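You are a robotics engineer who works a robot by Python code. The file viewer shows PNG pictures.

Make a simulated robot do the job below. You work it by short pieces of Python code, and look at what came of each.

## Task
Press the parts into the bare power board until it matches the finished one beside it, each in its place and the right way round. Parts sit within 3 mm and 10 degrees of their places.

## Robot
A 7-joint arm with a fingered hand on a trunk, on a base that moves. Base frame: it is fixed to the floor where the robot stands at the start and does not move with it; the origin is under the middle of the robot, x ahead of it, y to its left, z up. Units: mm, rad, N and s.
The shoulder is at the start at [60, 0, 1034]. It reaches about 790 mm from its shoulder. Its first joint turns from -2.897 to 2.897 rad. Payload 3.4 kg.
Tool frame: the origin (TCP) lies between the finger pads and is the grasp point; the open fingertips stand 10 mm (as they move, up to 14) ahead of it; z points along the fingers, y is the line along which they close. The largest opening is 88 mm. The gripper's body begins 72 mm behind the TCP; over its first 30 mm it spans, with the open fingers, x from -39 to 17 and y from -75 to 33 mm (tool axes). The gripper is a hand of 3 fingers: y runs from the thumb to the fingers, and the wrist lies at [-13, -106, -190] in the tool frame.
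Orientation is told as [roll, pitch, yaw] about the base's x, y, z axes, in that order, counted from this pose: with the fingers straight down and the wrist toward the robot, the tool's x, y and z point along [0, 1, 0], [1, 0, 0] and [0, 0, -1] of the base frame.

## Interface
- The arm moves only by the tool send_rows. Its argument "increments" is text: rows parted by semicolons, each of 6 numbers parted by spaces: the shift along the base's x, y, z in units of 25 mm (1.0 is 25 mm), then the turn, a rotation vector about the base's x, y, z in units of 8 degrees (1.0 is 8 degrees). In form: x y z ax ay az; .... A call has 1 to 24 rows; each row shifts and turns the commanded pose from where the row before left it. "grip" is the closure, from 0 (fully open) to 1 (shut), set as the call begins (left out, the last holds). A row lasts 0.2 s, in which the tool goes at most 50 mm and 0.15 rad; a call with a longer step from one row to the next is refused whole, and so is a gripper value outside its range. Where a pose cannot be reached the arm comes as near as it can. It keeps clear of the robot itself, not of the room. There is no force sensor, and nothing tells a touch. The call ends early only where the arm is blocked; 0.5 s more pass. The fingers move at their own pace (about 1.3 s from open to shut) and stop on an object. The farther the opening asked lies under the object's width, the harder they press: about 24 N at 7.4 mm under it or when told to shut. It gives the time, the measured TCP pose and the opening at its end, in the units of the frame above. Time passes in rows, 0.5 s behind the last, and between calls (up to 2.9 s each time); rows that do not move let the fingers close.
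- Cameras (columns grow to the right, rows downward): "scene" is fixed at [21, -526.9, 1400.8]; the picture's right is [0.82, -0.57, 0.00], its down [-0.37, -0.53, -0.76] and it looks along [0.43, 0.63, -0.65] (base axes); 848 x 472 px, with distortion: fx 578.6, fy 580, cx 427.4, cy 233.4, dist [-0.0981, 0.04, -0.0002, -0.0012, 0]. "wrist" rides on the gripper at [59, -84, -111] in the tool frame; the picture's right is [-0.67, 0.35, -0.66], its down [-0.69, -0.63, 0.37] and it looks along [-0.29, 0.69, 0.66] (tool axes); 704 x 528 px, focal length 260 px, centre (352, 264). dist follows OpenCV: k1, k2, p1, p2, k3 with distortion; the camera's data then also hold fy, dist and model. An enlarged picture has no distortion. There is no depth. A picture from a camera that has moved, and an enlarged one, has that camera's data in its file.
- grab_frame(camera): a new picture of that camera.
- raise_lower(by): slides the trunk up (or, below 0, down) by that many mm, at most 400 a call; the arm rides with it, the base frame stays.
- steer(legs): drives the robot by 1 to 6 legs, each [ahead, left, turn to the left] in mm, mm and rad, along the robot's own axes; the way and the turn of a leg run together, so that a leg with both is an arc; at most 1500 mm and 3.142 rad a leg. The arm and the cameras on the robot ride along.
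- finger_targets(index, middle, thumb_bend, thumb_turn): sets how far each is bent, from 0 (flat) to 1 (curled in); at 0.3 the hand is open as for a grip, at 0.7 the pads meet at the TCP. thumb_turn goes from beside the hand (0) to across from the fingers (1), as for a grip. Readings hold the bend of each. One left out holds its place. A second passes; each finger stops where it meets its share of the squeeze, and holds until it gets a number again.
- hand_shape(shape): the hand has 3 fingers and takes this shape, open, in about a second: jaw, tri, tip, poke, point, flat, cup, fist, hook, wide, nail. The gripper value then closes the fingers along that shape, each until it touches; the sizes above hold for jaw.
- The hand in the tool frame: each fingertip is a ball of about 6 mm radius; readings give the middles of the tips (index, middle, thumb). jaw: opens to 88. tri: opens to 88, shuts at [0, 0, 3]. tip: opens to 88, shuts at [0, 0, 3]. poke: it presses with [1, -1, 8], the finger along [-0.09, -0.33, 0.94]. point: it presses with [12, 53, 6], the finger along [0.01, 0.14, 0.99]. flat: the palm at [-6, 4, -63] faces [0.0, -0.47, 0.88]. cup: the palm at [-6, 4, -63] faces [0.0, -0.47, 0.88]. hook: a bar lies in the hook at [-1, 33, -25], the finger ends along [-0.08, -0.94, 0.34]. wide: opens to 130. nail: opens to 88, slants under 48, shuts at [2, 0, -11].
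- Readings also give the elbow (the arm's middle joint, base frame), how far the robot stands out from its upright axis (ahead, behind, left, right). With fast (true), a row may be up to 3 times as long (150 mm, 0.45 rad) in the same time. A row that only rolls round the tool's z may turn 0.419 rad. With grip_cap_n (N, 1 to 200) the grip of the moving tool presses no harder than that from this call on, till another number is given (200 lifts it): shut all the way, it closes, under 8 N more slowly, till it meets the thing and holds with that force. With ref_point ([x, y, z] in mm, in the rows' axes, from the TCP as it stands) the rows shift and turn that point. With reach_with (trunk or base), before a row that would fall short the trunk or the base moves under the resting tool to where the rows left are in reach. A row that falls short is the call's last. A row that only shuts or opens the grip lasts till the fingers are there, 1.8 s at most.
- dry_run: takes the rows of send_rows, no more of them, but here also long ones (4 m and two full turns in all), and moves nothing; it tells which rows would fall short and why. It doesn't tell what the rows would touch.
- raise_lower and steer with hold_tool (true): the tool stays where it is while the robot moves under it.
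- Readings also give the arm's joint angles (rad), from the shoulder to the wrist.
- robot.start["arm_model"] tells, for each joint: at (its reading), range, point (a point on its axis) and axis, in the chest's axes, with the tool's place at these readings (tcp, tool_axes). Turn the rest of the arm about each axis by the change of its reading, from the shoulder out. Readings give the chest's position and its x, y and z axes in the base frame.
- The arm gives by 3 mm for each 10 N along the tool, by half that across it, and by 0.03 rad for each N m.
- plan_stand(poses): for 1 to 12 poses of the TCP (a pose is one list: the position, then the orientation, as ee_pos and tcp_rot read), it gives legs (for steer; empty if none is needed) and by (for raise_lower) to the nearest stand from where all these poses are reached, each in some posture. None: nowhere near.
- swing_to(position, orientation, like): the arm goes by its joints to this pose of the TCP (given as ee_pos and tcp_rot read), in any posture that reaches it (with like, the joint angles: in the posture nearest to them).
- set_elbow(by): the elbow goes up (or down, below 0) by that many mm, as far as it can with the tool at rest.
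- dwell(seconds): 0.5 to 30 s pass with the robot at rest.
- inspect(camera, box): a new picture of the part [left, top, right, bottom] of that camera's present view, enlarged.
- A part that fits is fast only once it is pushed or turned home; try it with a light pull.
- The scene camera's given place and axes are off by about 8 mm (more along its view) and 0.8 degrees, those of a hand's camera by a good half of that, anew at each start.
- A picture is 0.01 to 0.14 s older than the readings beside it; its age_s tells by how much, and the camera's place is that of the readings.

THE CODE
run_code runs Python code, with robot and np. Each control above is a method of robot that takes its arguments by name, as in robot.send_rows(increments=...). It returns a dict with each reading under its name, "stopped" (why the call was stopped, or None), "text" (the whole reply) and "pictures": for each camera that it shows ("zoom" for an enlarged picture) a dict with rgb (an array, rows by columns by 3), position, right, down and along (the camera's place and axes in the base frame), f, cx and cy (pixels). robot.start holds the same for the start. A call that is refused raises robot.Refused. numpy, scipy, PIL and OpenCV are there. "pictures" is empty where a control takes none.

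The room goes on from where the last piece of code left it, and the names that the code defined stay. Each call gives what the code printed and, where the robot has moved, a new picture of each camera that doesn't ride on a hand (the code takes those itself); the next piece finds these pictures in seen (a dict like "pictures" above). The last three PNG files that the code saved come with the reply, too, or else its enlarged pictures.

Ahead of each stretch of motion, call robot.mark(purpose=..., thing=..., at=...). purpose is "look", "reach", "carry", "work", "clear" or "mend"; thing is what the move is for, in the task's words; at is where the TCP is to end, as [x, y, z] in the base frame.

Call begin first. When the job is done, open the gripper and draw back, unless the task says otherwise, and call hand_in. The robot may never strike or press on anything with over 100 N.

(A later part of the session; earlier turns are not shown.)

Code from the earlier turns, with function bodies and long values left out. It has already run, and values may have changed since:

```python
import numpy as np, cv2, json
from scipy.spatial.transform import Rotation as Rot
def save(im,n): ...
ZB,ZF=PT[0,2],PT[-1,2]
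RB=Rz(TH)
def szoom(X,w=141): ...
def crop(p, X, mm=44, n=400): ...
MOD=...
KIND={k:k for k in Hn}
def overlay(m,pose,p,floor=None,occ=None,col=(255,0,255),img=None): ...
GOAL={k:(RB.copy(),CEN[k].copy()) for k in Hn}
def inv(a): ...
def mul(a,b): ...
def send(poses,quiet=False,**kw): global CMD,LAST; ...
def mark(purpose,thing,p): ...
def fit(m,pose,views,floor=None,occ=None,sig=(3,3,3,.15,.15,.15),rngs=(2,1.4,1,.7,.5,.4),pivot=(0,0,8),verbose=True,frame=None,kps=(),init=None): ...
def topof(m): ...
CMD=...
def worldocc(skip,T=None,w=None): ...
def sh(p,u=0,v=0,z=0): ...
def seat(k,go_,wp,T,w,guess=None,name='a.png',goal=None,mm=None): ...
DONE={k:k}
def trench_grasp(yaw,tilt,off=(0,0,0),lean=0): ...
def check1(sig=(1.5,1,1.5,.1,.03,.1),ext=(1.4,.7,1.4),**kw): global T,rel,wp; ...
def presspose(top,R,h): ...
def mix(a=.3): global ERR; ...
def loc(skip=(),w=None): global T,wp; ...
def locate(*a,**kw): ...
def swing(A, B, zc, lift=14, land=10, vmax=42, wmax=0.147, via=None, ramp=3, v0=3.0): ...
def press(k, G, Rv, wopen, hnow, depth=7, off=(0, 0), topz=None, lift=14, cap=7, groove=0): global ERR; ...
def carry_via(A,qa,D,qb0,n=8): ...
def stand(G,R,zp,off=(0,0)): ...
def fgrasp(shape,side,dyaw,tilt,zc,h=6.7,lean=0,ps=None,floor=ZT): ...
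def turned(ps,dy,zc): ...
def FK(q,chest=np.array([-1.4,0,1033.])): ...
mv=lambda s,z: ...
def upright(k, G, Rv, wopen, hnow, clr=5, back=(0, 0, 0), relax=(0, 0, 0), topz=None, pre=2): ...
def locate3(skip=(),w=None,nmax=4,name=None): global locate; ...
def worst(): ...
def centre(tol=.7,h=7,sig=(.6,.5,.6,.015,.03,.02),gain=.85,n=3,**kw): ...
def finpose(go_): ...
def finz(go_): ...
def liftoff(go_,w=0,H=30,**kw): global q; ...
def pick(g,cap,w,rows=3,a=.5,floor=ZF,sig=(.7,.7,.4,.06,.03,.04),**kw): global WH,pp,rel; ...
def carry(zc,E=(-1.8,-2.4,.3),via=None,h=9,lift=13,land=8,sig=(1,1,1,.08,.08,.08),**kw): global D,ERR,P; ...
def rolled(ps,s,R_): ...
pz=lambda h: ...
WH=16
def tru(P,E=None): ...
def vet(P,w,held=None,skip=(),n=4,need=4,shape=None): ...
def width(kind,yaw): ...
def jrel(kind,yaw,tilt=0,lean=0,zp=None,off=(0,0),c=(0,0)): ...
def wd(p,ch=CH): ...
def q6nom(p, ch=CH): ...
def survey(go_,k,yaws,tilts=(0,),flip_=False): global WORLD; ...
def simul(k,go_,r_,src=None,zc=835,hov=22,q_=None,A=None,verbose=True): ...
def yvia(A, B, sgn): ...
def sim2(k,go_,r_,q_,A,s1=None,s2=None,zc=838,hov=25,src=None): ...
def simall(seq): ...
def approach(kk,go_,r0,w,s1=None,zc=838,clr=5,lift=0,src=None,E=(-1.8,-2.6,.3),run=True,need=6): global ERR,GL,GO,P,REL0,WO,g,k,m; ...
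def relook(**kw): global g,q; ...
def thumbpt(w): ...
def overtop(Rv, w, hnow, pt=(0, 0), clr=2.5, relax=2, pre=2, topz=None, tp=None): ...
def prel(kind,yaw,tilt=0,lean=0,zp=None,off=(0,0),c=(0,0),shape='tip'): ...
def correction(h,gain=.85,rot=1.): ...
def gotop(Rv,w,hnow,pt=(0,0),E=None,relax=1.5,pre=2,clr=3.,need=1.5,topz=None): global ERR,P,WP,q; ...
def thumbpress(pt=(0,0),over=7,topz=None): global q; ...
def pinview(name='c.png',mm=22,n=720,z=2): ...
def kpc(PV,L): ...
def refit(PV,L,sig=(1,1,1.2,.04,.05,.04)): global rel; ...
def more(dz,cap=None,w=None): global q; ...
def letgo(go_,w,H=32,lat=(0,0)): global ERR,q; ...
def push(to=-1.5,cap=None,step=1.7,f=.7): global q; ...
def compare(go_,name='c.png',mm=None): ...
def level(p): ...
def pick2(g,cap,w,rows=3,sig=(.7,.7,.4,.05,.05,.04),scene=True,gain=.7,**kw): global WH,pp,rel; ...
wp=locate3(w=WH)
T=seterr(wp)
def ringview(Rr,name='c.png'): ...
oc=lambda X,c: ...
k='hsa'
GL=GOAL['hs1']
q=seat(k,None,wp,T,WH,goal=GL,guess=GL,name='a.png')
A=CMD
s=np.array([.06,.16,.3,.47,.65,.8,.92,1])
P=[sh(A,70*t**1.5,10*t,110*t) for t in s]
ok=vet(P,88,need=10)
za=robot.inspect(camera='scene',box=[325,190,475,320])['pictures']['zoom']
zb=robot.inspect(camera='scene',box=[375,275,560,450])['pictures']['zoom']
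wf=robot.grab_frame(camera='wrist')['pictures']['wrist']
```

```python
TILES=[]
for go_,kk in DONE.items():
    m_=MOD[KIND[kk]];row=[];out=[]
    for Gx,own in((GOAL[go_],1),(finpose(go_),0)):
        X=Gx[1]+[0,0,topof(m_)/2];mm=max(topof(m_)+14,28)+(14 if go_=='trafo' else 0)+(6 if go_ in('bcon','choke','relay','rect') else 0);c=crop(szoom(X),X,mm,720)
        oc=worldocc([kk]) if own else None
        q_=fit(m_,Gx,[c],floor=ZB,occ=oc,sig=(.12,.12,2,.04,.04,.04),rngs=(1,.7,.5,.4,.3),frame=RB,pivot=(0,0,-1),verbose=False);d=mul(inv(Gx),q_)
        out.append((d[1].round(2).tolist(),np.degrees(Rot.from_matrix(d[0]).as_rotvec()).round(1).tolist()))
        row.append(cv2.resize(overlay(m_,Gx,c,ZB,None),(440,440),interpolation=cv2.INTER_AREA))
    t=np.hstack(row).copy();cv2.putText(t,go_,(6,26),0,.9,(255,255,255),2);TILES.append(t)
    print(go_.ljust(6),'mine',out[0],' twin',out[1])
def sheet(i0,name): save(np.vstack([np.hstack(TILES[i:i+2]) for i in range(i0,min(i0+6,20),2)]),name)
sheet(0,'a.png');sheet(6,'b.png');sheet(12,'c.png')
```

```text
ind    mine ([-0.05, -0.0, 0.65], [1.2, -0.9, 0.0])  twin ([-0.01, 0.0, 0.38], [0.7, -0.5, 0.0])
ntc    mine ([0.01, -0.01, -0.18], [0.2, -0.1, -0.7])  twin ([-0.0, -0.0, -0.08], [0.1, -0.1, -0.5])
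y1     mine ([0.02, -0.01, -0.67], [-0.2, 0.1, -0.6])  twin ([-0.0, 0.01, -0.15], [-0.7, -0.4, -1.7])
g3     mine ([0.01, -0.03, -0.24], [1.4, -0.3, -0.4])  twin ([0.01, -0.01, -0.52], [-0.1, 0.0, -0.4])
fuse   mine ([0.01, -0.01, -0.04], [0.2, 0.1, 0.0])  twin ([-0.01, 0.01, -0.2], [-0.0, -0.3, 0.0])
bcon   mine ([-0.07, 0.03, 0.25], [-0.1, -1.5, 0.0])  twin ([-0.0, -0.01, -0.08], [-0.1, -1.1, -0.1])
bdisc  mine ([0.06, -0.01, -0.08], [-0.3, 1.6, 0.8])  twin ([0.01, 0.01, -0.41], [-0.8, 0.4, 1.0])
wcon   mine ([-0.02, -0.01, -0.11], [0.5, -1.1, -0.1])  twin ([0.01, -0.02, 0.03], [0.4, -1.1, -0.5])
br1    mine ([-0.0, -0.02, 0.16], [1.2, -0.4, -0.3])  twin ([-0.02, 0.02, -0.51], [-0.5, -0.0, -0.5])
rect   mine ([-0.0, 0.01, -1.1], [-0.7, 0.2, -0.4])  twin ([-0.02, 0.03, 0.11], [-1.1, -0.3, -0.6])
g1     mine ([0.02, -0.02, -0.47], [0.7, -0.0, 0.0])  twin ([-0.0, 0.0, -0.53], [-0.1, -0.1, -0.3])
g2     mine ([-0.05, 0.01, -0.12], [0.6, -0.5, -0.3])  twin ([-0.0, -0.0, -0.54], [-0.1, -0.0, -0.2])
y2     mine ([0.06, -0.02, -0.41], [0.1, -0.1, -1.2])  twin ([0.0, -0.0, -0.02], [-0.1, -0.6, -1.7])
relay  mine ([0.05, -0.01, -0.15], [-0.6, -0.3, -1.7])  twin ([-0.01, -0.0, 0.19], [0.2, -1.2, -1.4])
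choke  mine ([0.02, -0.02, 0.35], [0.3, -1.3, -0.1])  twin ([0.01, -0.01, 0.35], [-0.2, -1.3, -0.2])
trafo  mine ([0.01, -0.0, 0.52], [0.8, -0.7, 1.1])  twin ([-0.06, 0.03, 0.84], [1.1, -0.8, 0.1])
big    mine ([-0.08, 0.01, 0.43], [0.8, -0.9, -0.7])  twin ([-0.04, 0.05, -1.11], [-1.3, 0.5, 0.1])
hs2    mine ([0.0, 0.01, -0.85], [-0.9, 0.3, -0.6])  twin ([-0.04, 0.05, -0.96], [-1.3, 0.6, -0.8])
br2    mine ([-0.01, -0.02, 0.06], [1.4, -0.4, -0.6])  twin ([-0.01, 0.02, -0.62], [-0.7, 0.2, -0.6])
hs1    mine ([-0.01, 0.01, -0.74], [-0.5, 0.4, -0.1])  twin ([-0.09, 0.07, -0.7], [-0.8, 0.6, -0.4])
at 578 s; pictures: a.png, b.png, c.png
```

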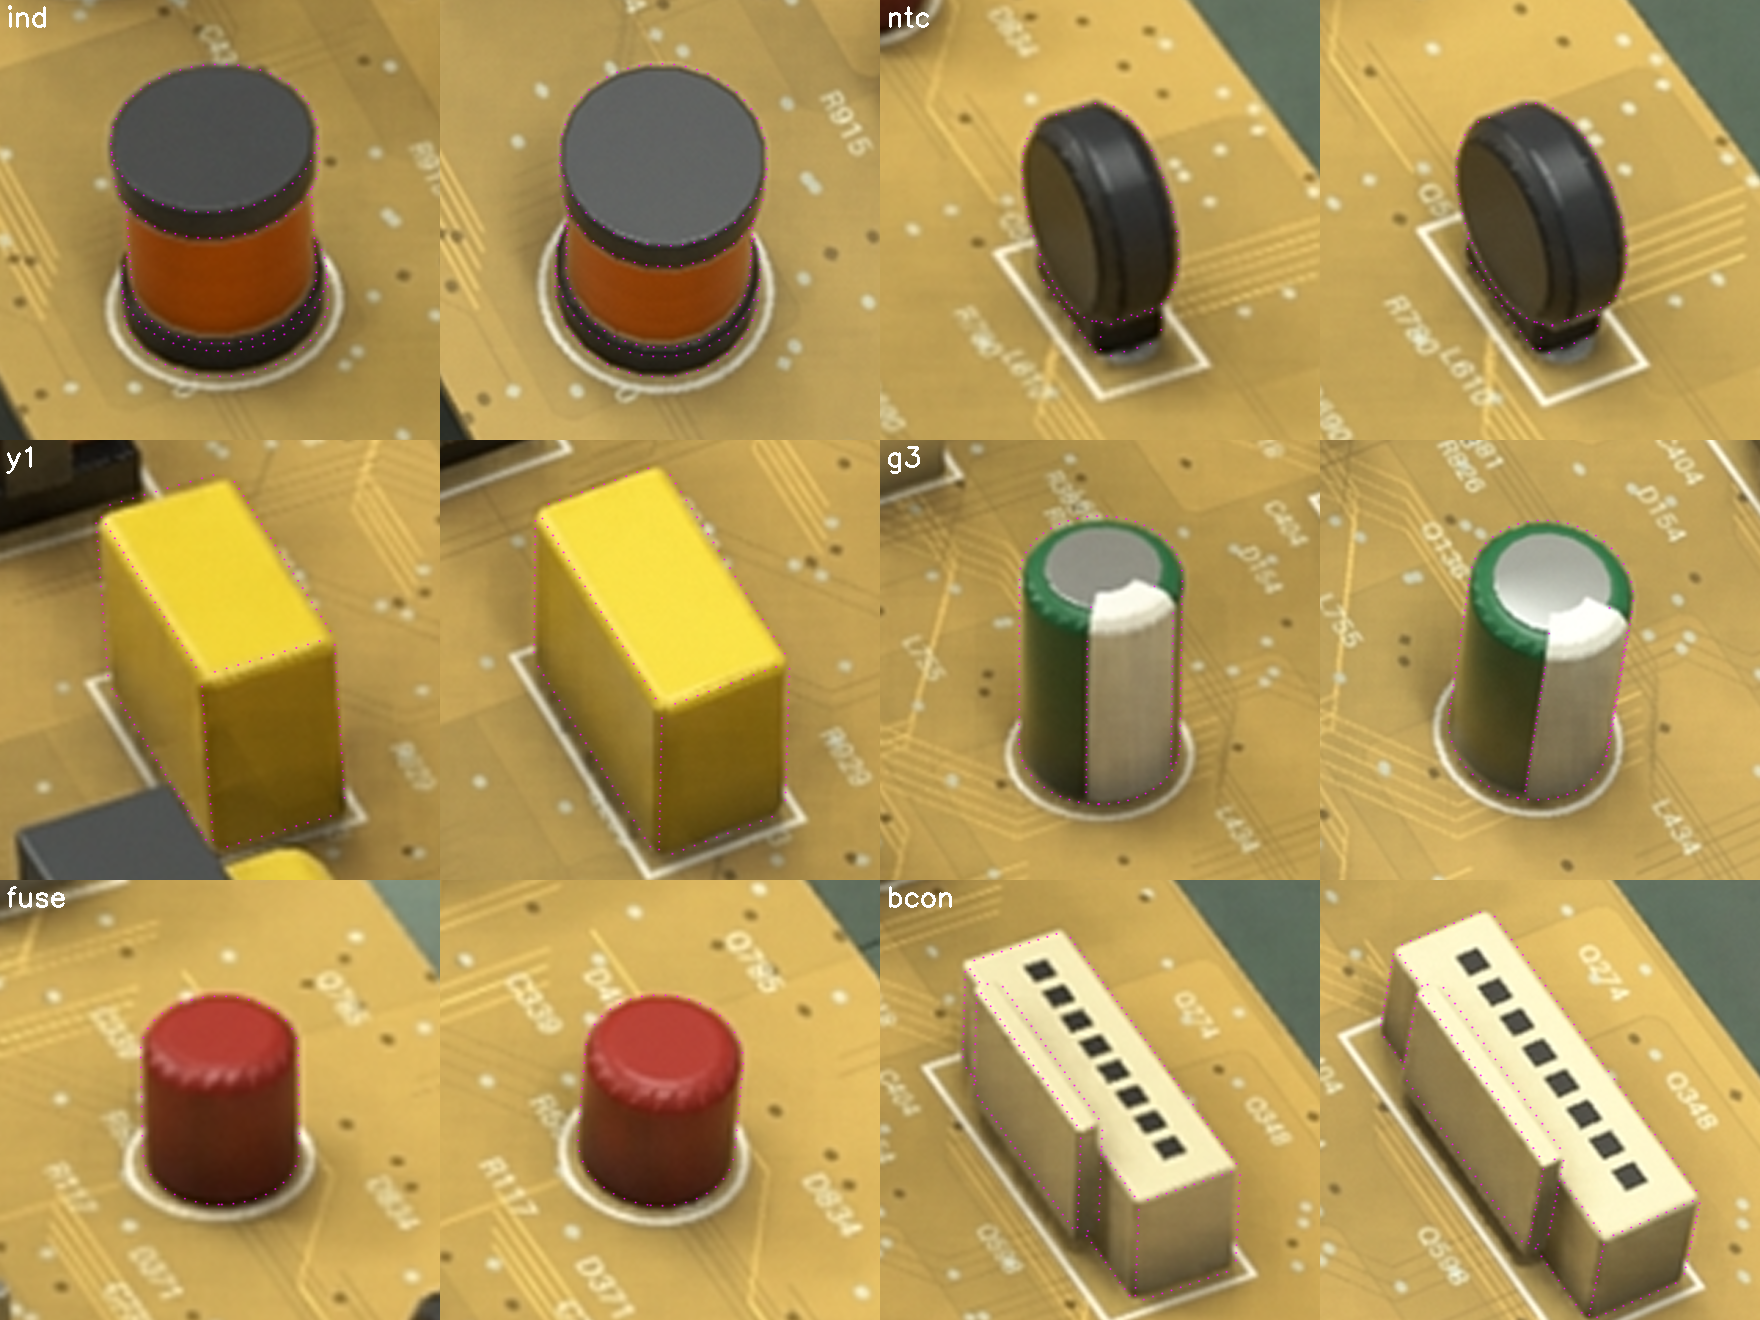

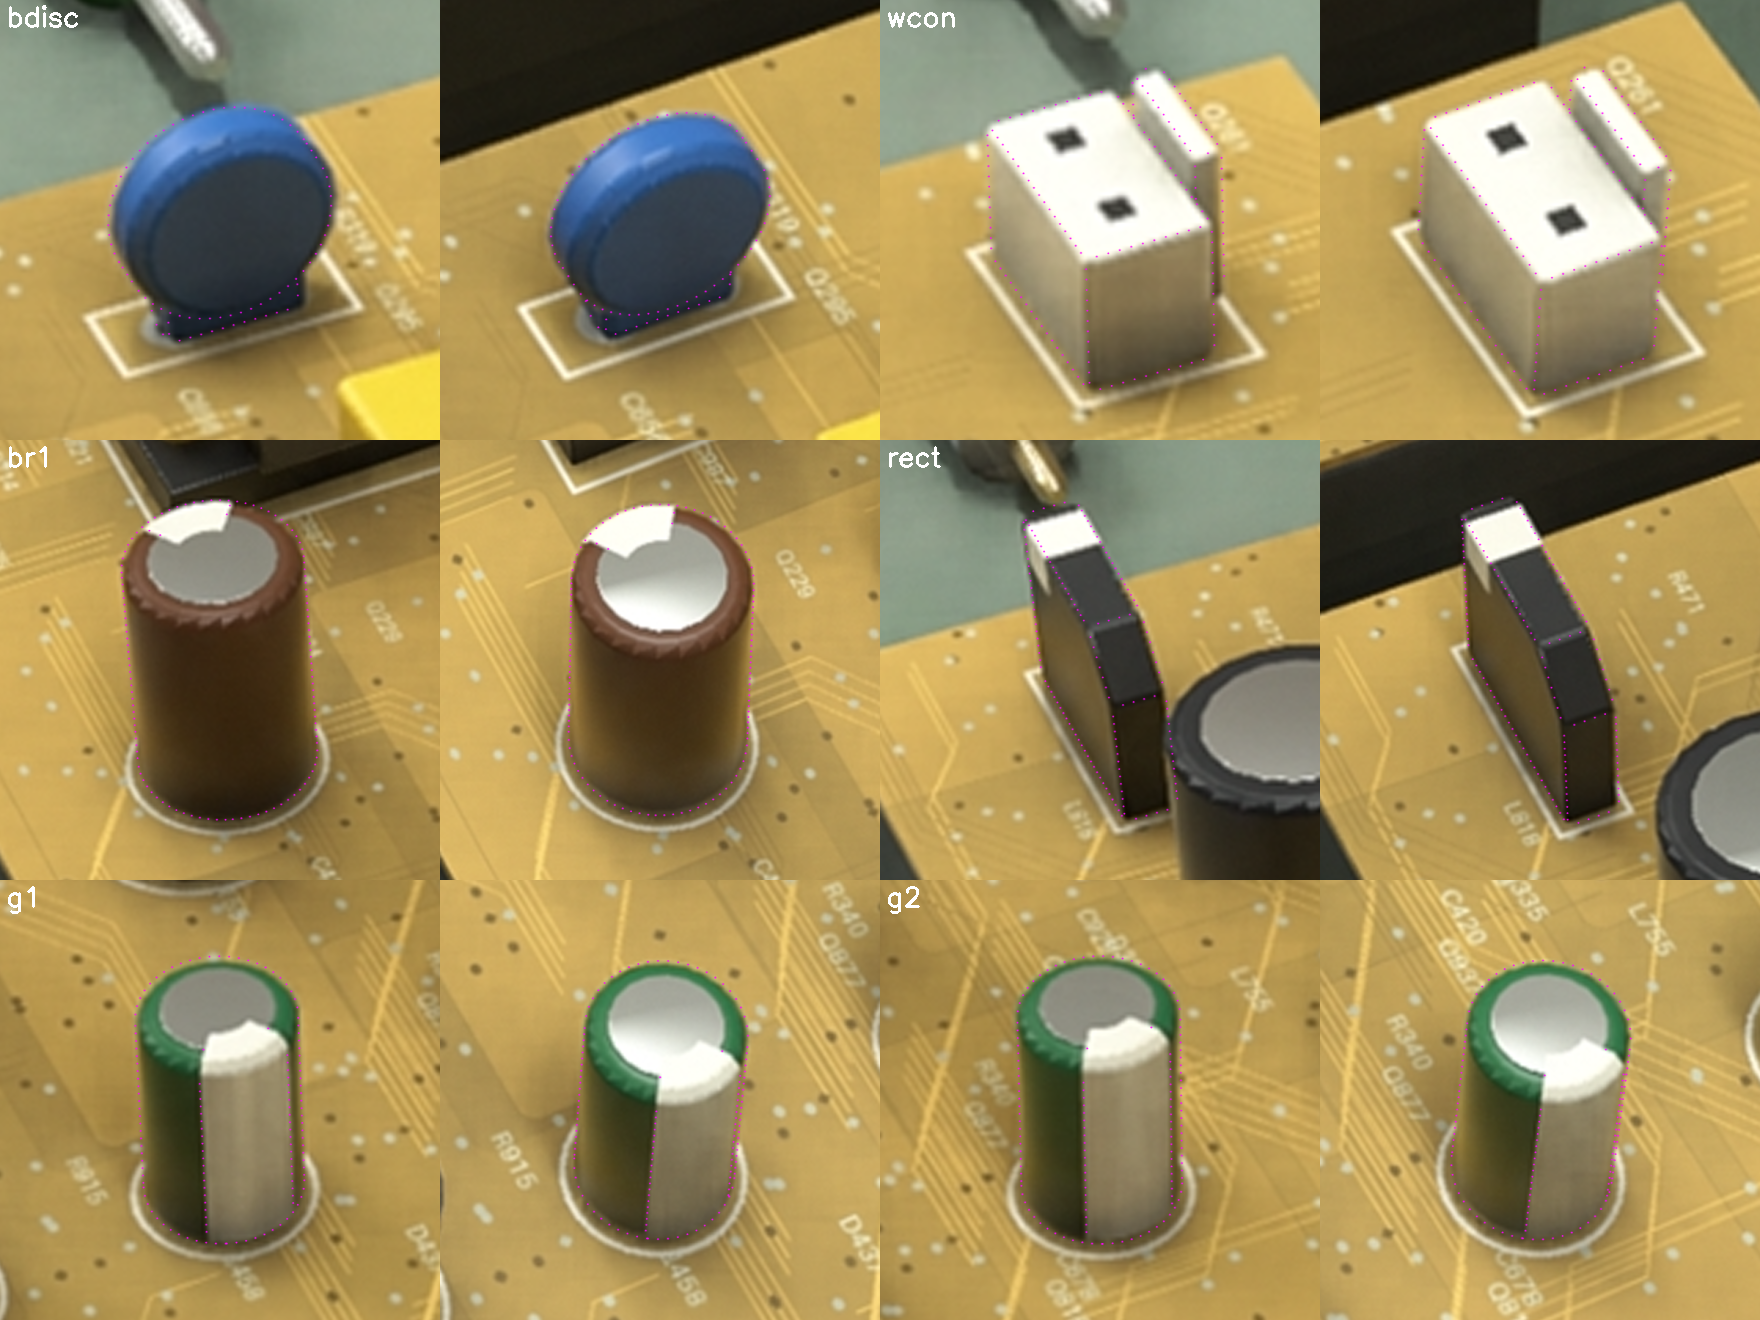

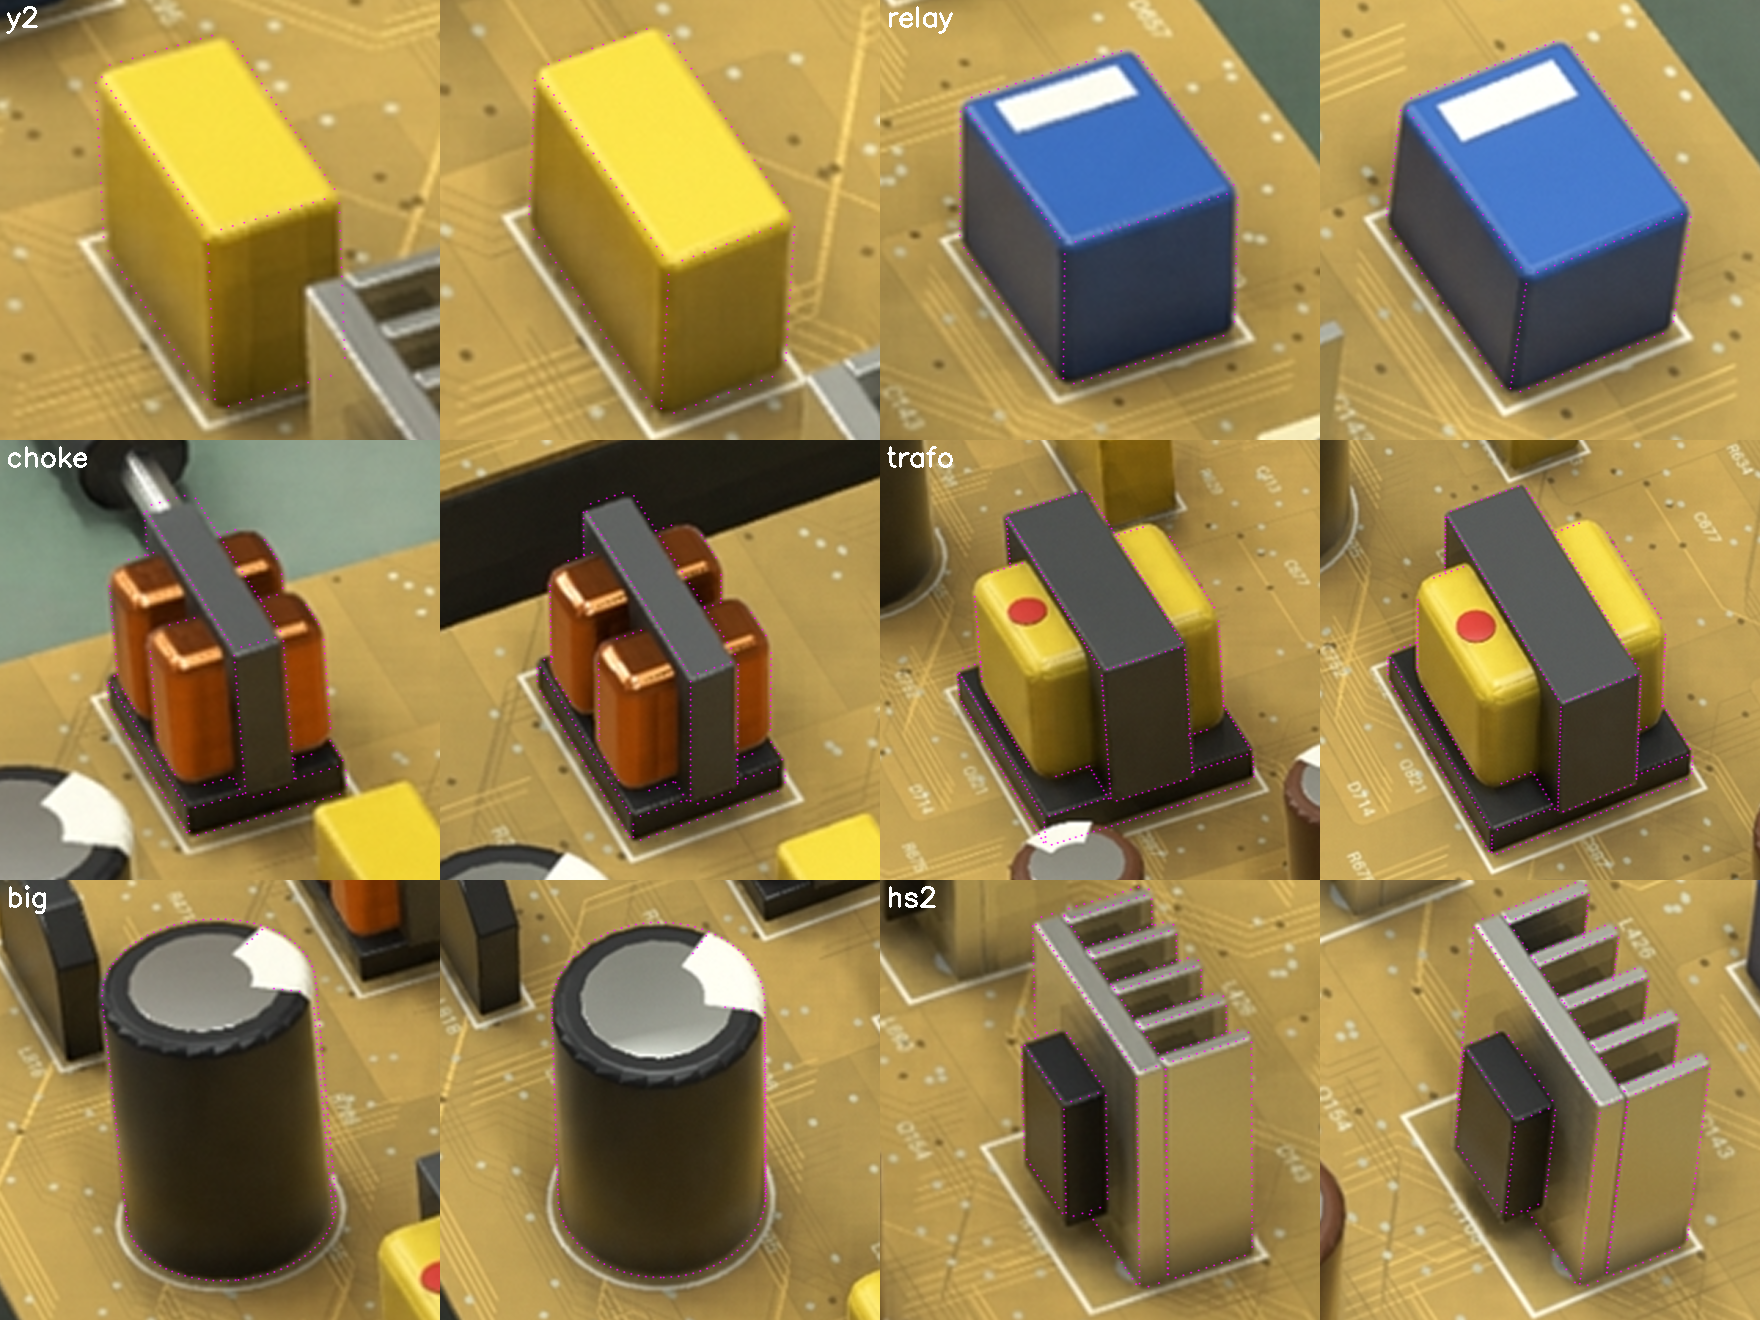

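```python
save(np.hstack(TILES[18:20]),'a.png')
s0=robot.start['pictures']['scene']['rgb'];s1=robot.grab_frame(camera='scene')['pictures']['scene']['rgb']
df=np.abs(cv2.GaussianBlur(s0,(3,3),0).astype(int)-cv2.GaussianBlur(s1,(3,3),0).astype(int)).max(2);df=np.clip(df*3,0,255).astype(np.uint8)
save(np.vstack([np.hstack([s0,s1]),np.hstack([np.dstack([df]*3),((s0.astype(int)+s1)//2).astype(np.uint8)])]),'b.png')
```

```text
at 578 s; pictures: a.png, b.png
```

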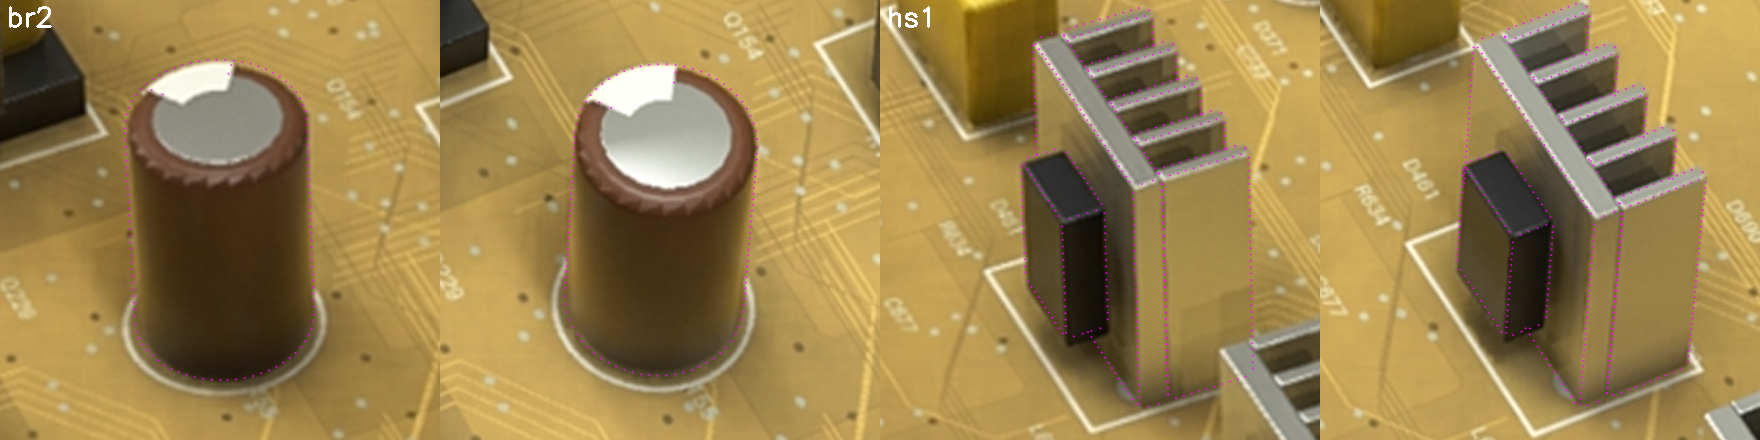

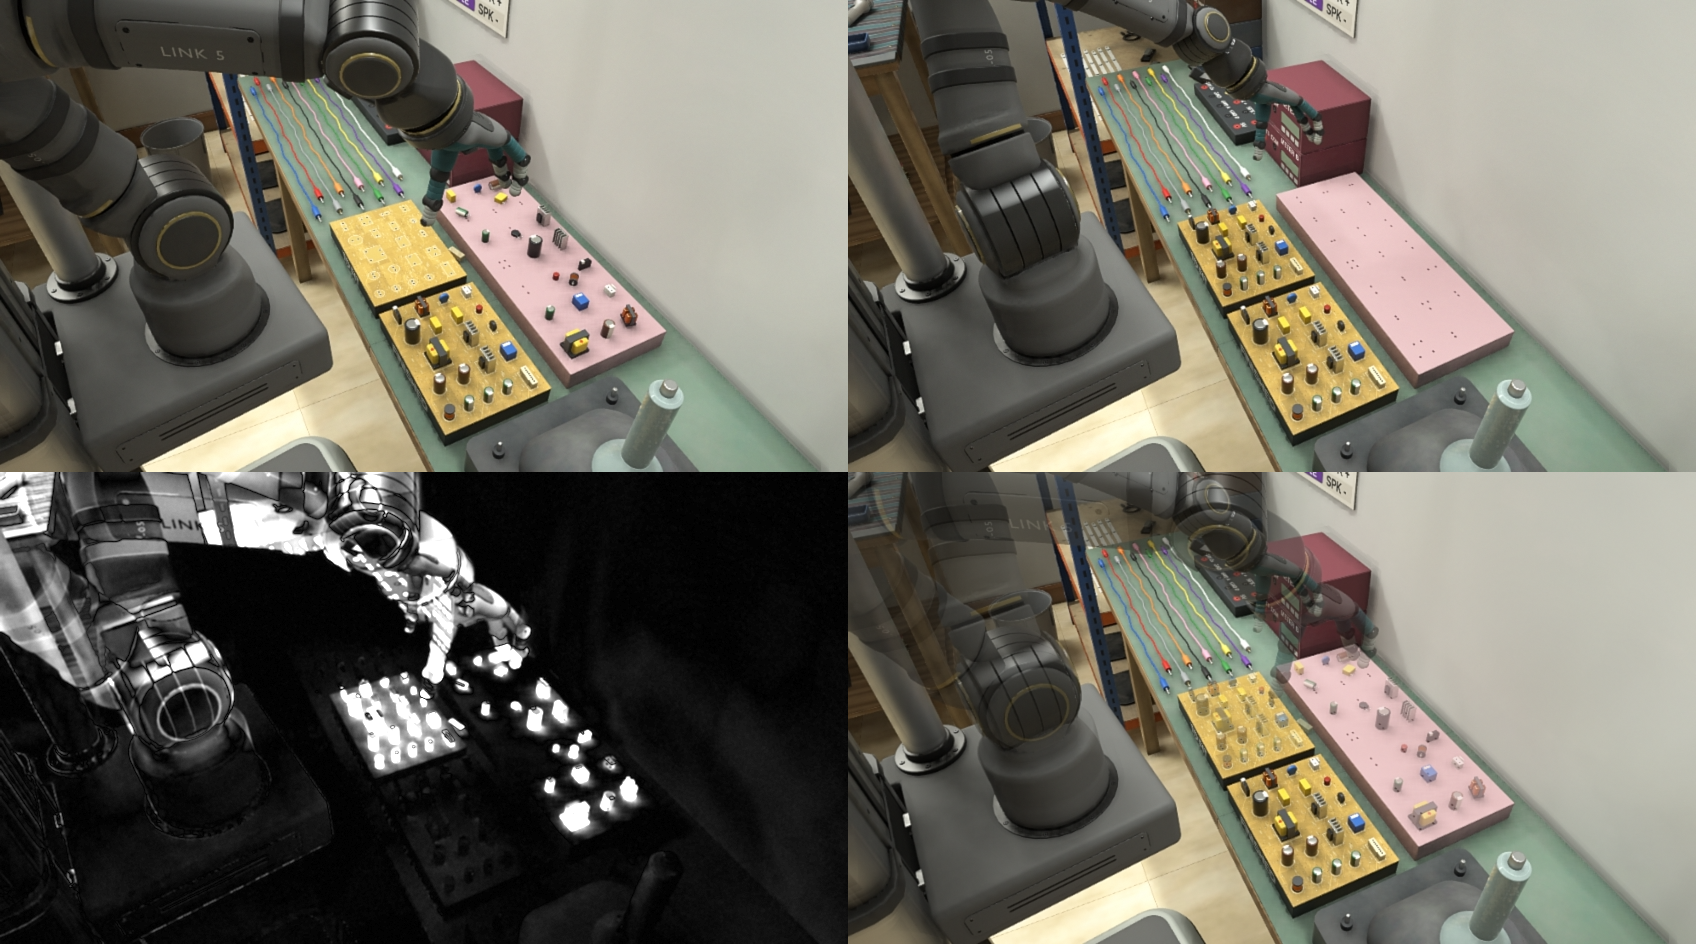

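Request:
hand_in()

```text
Handed in.
```

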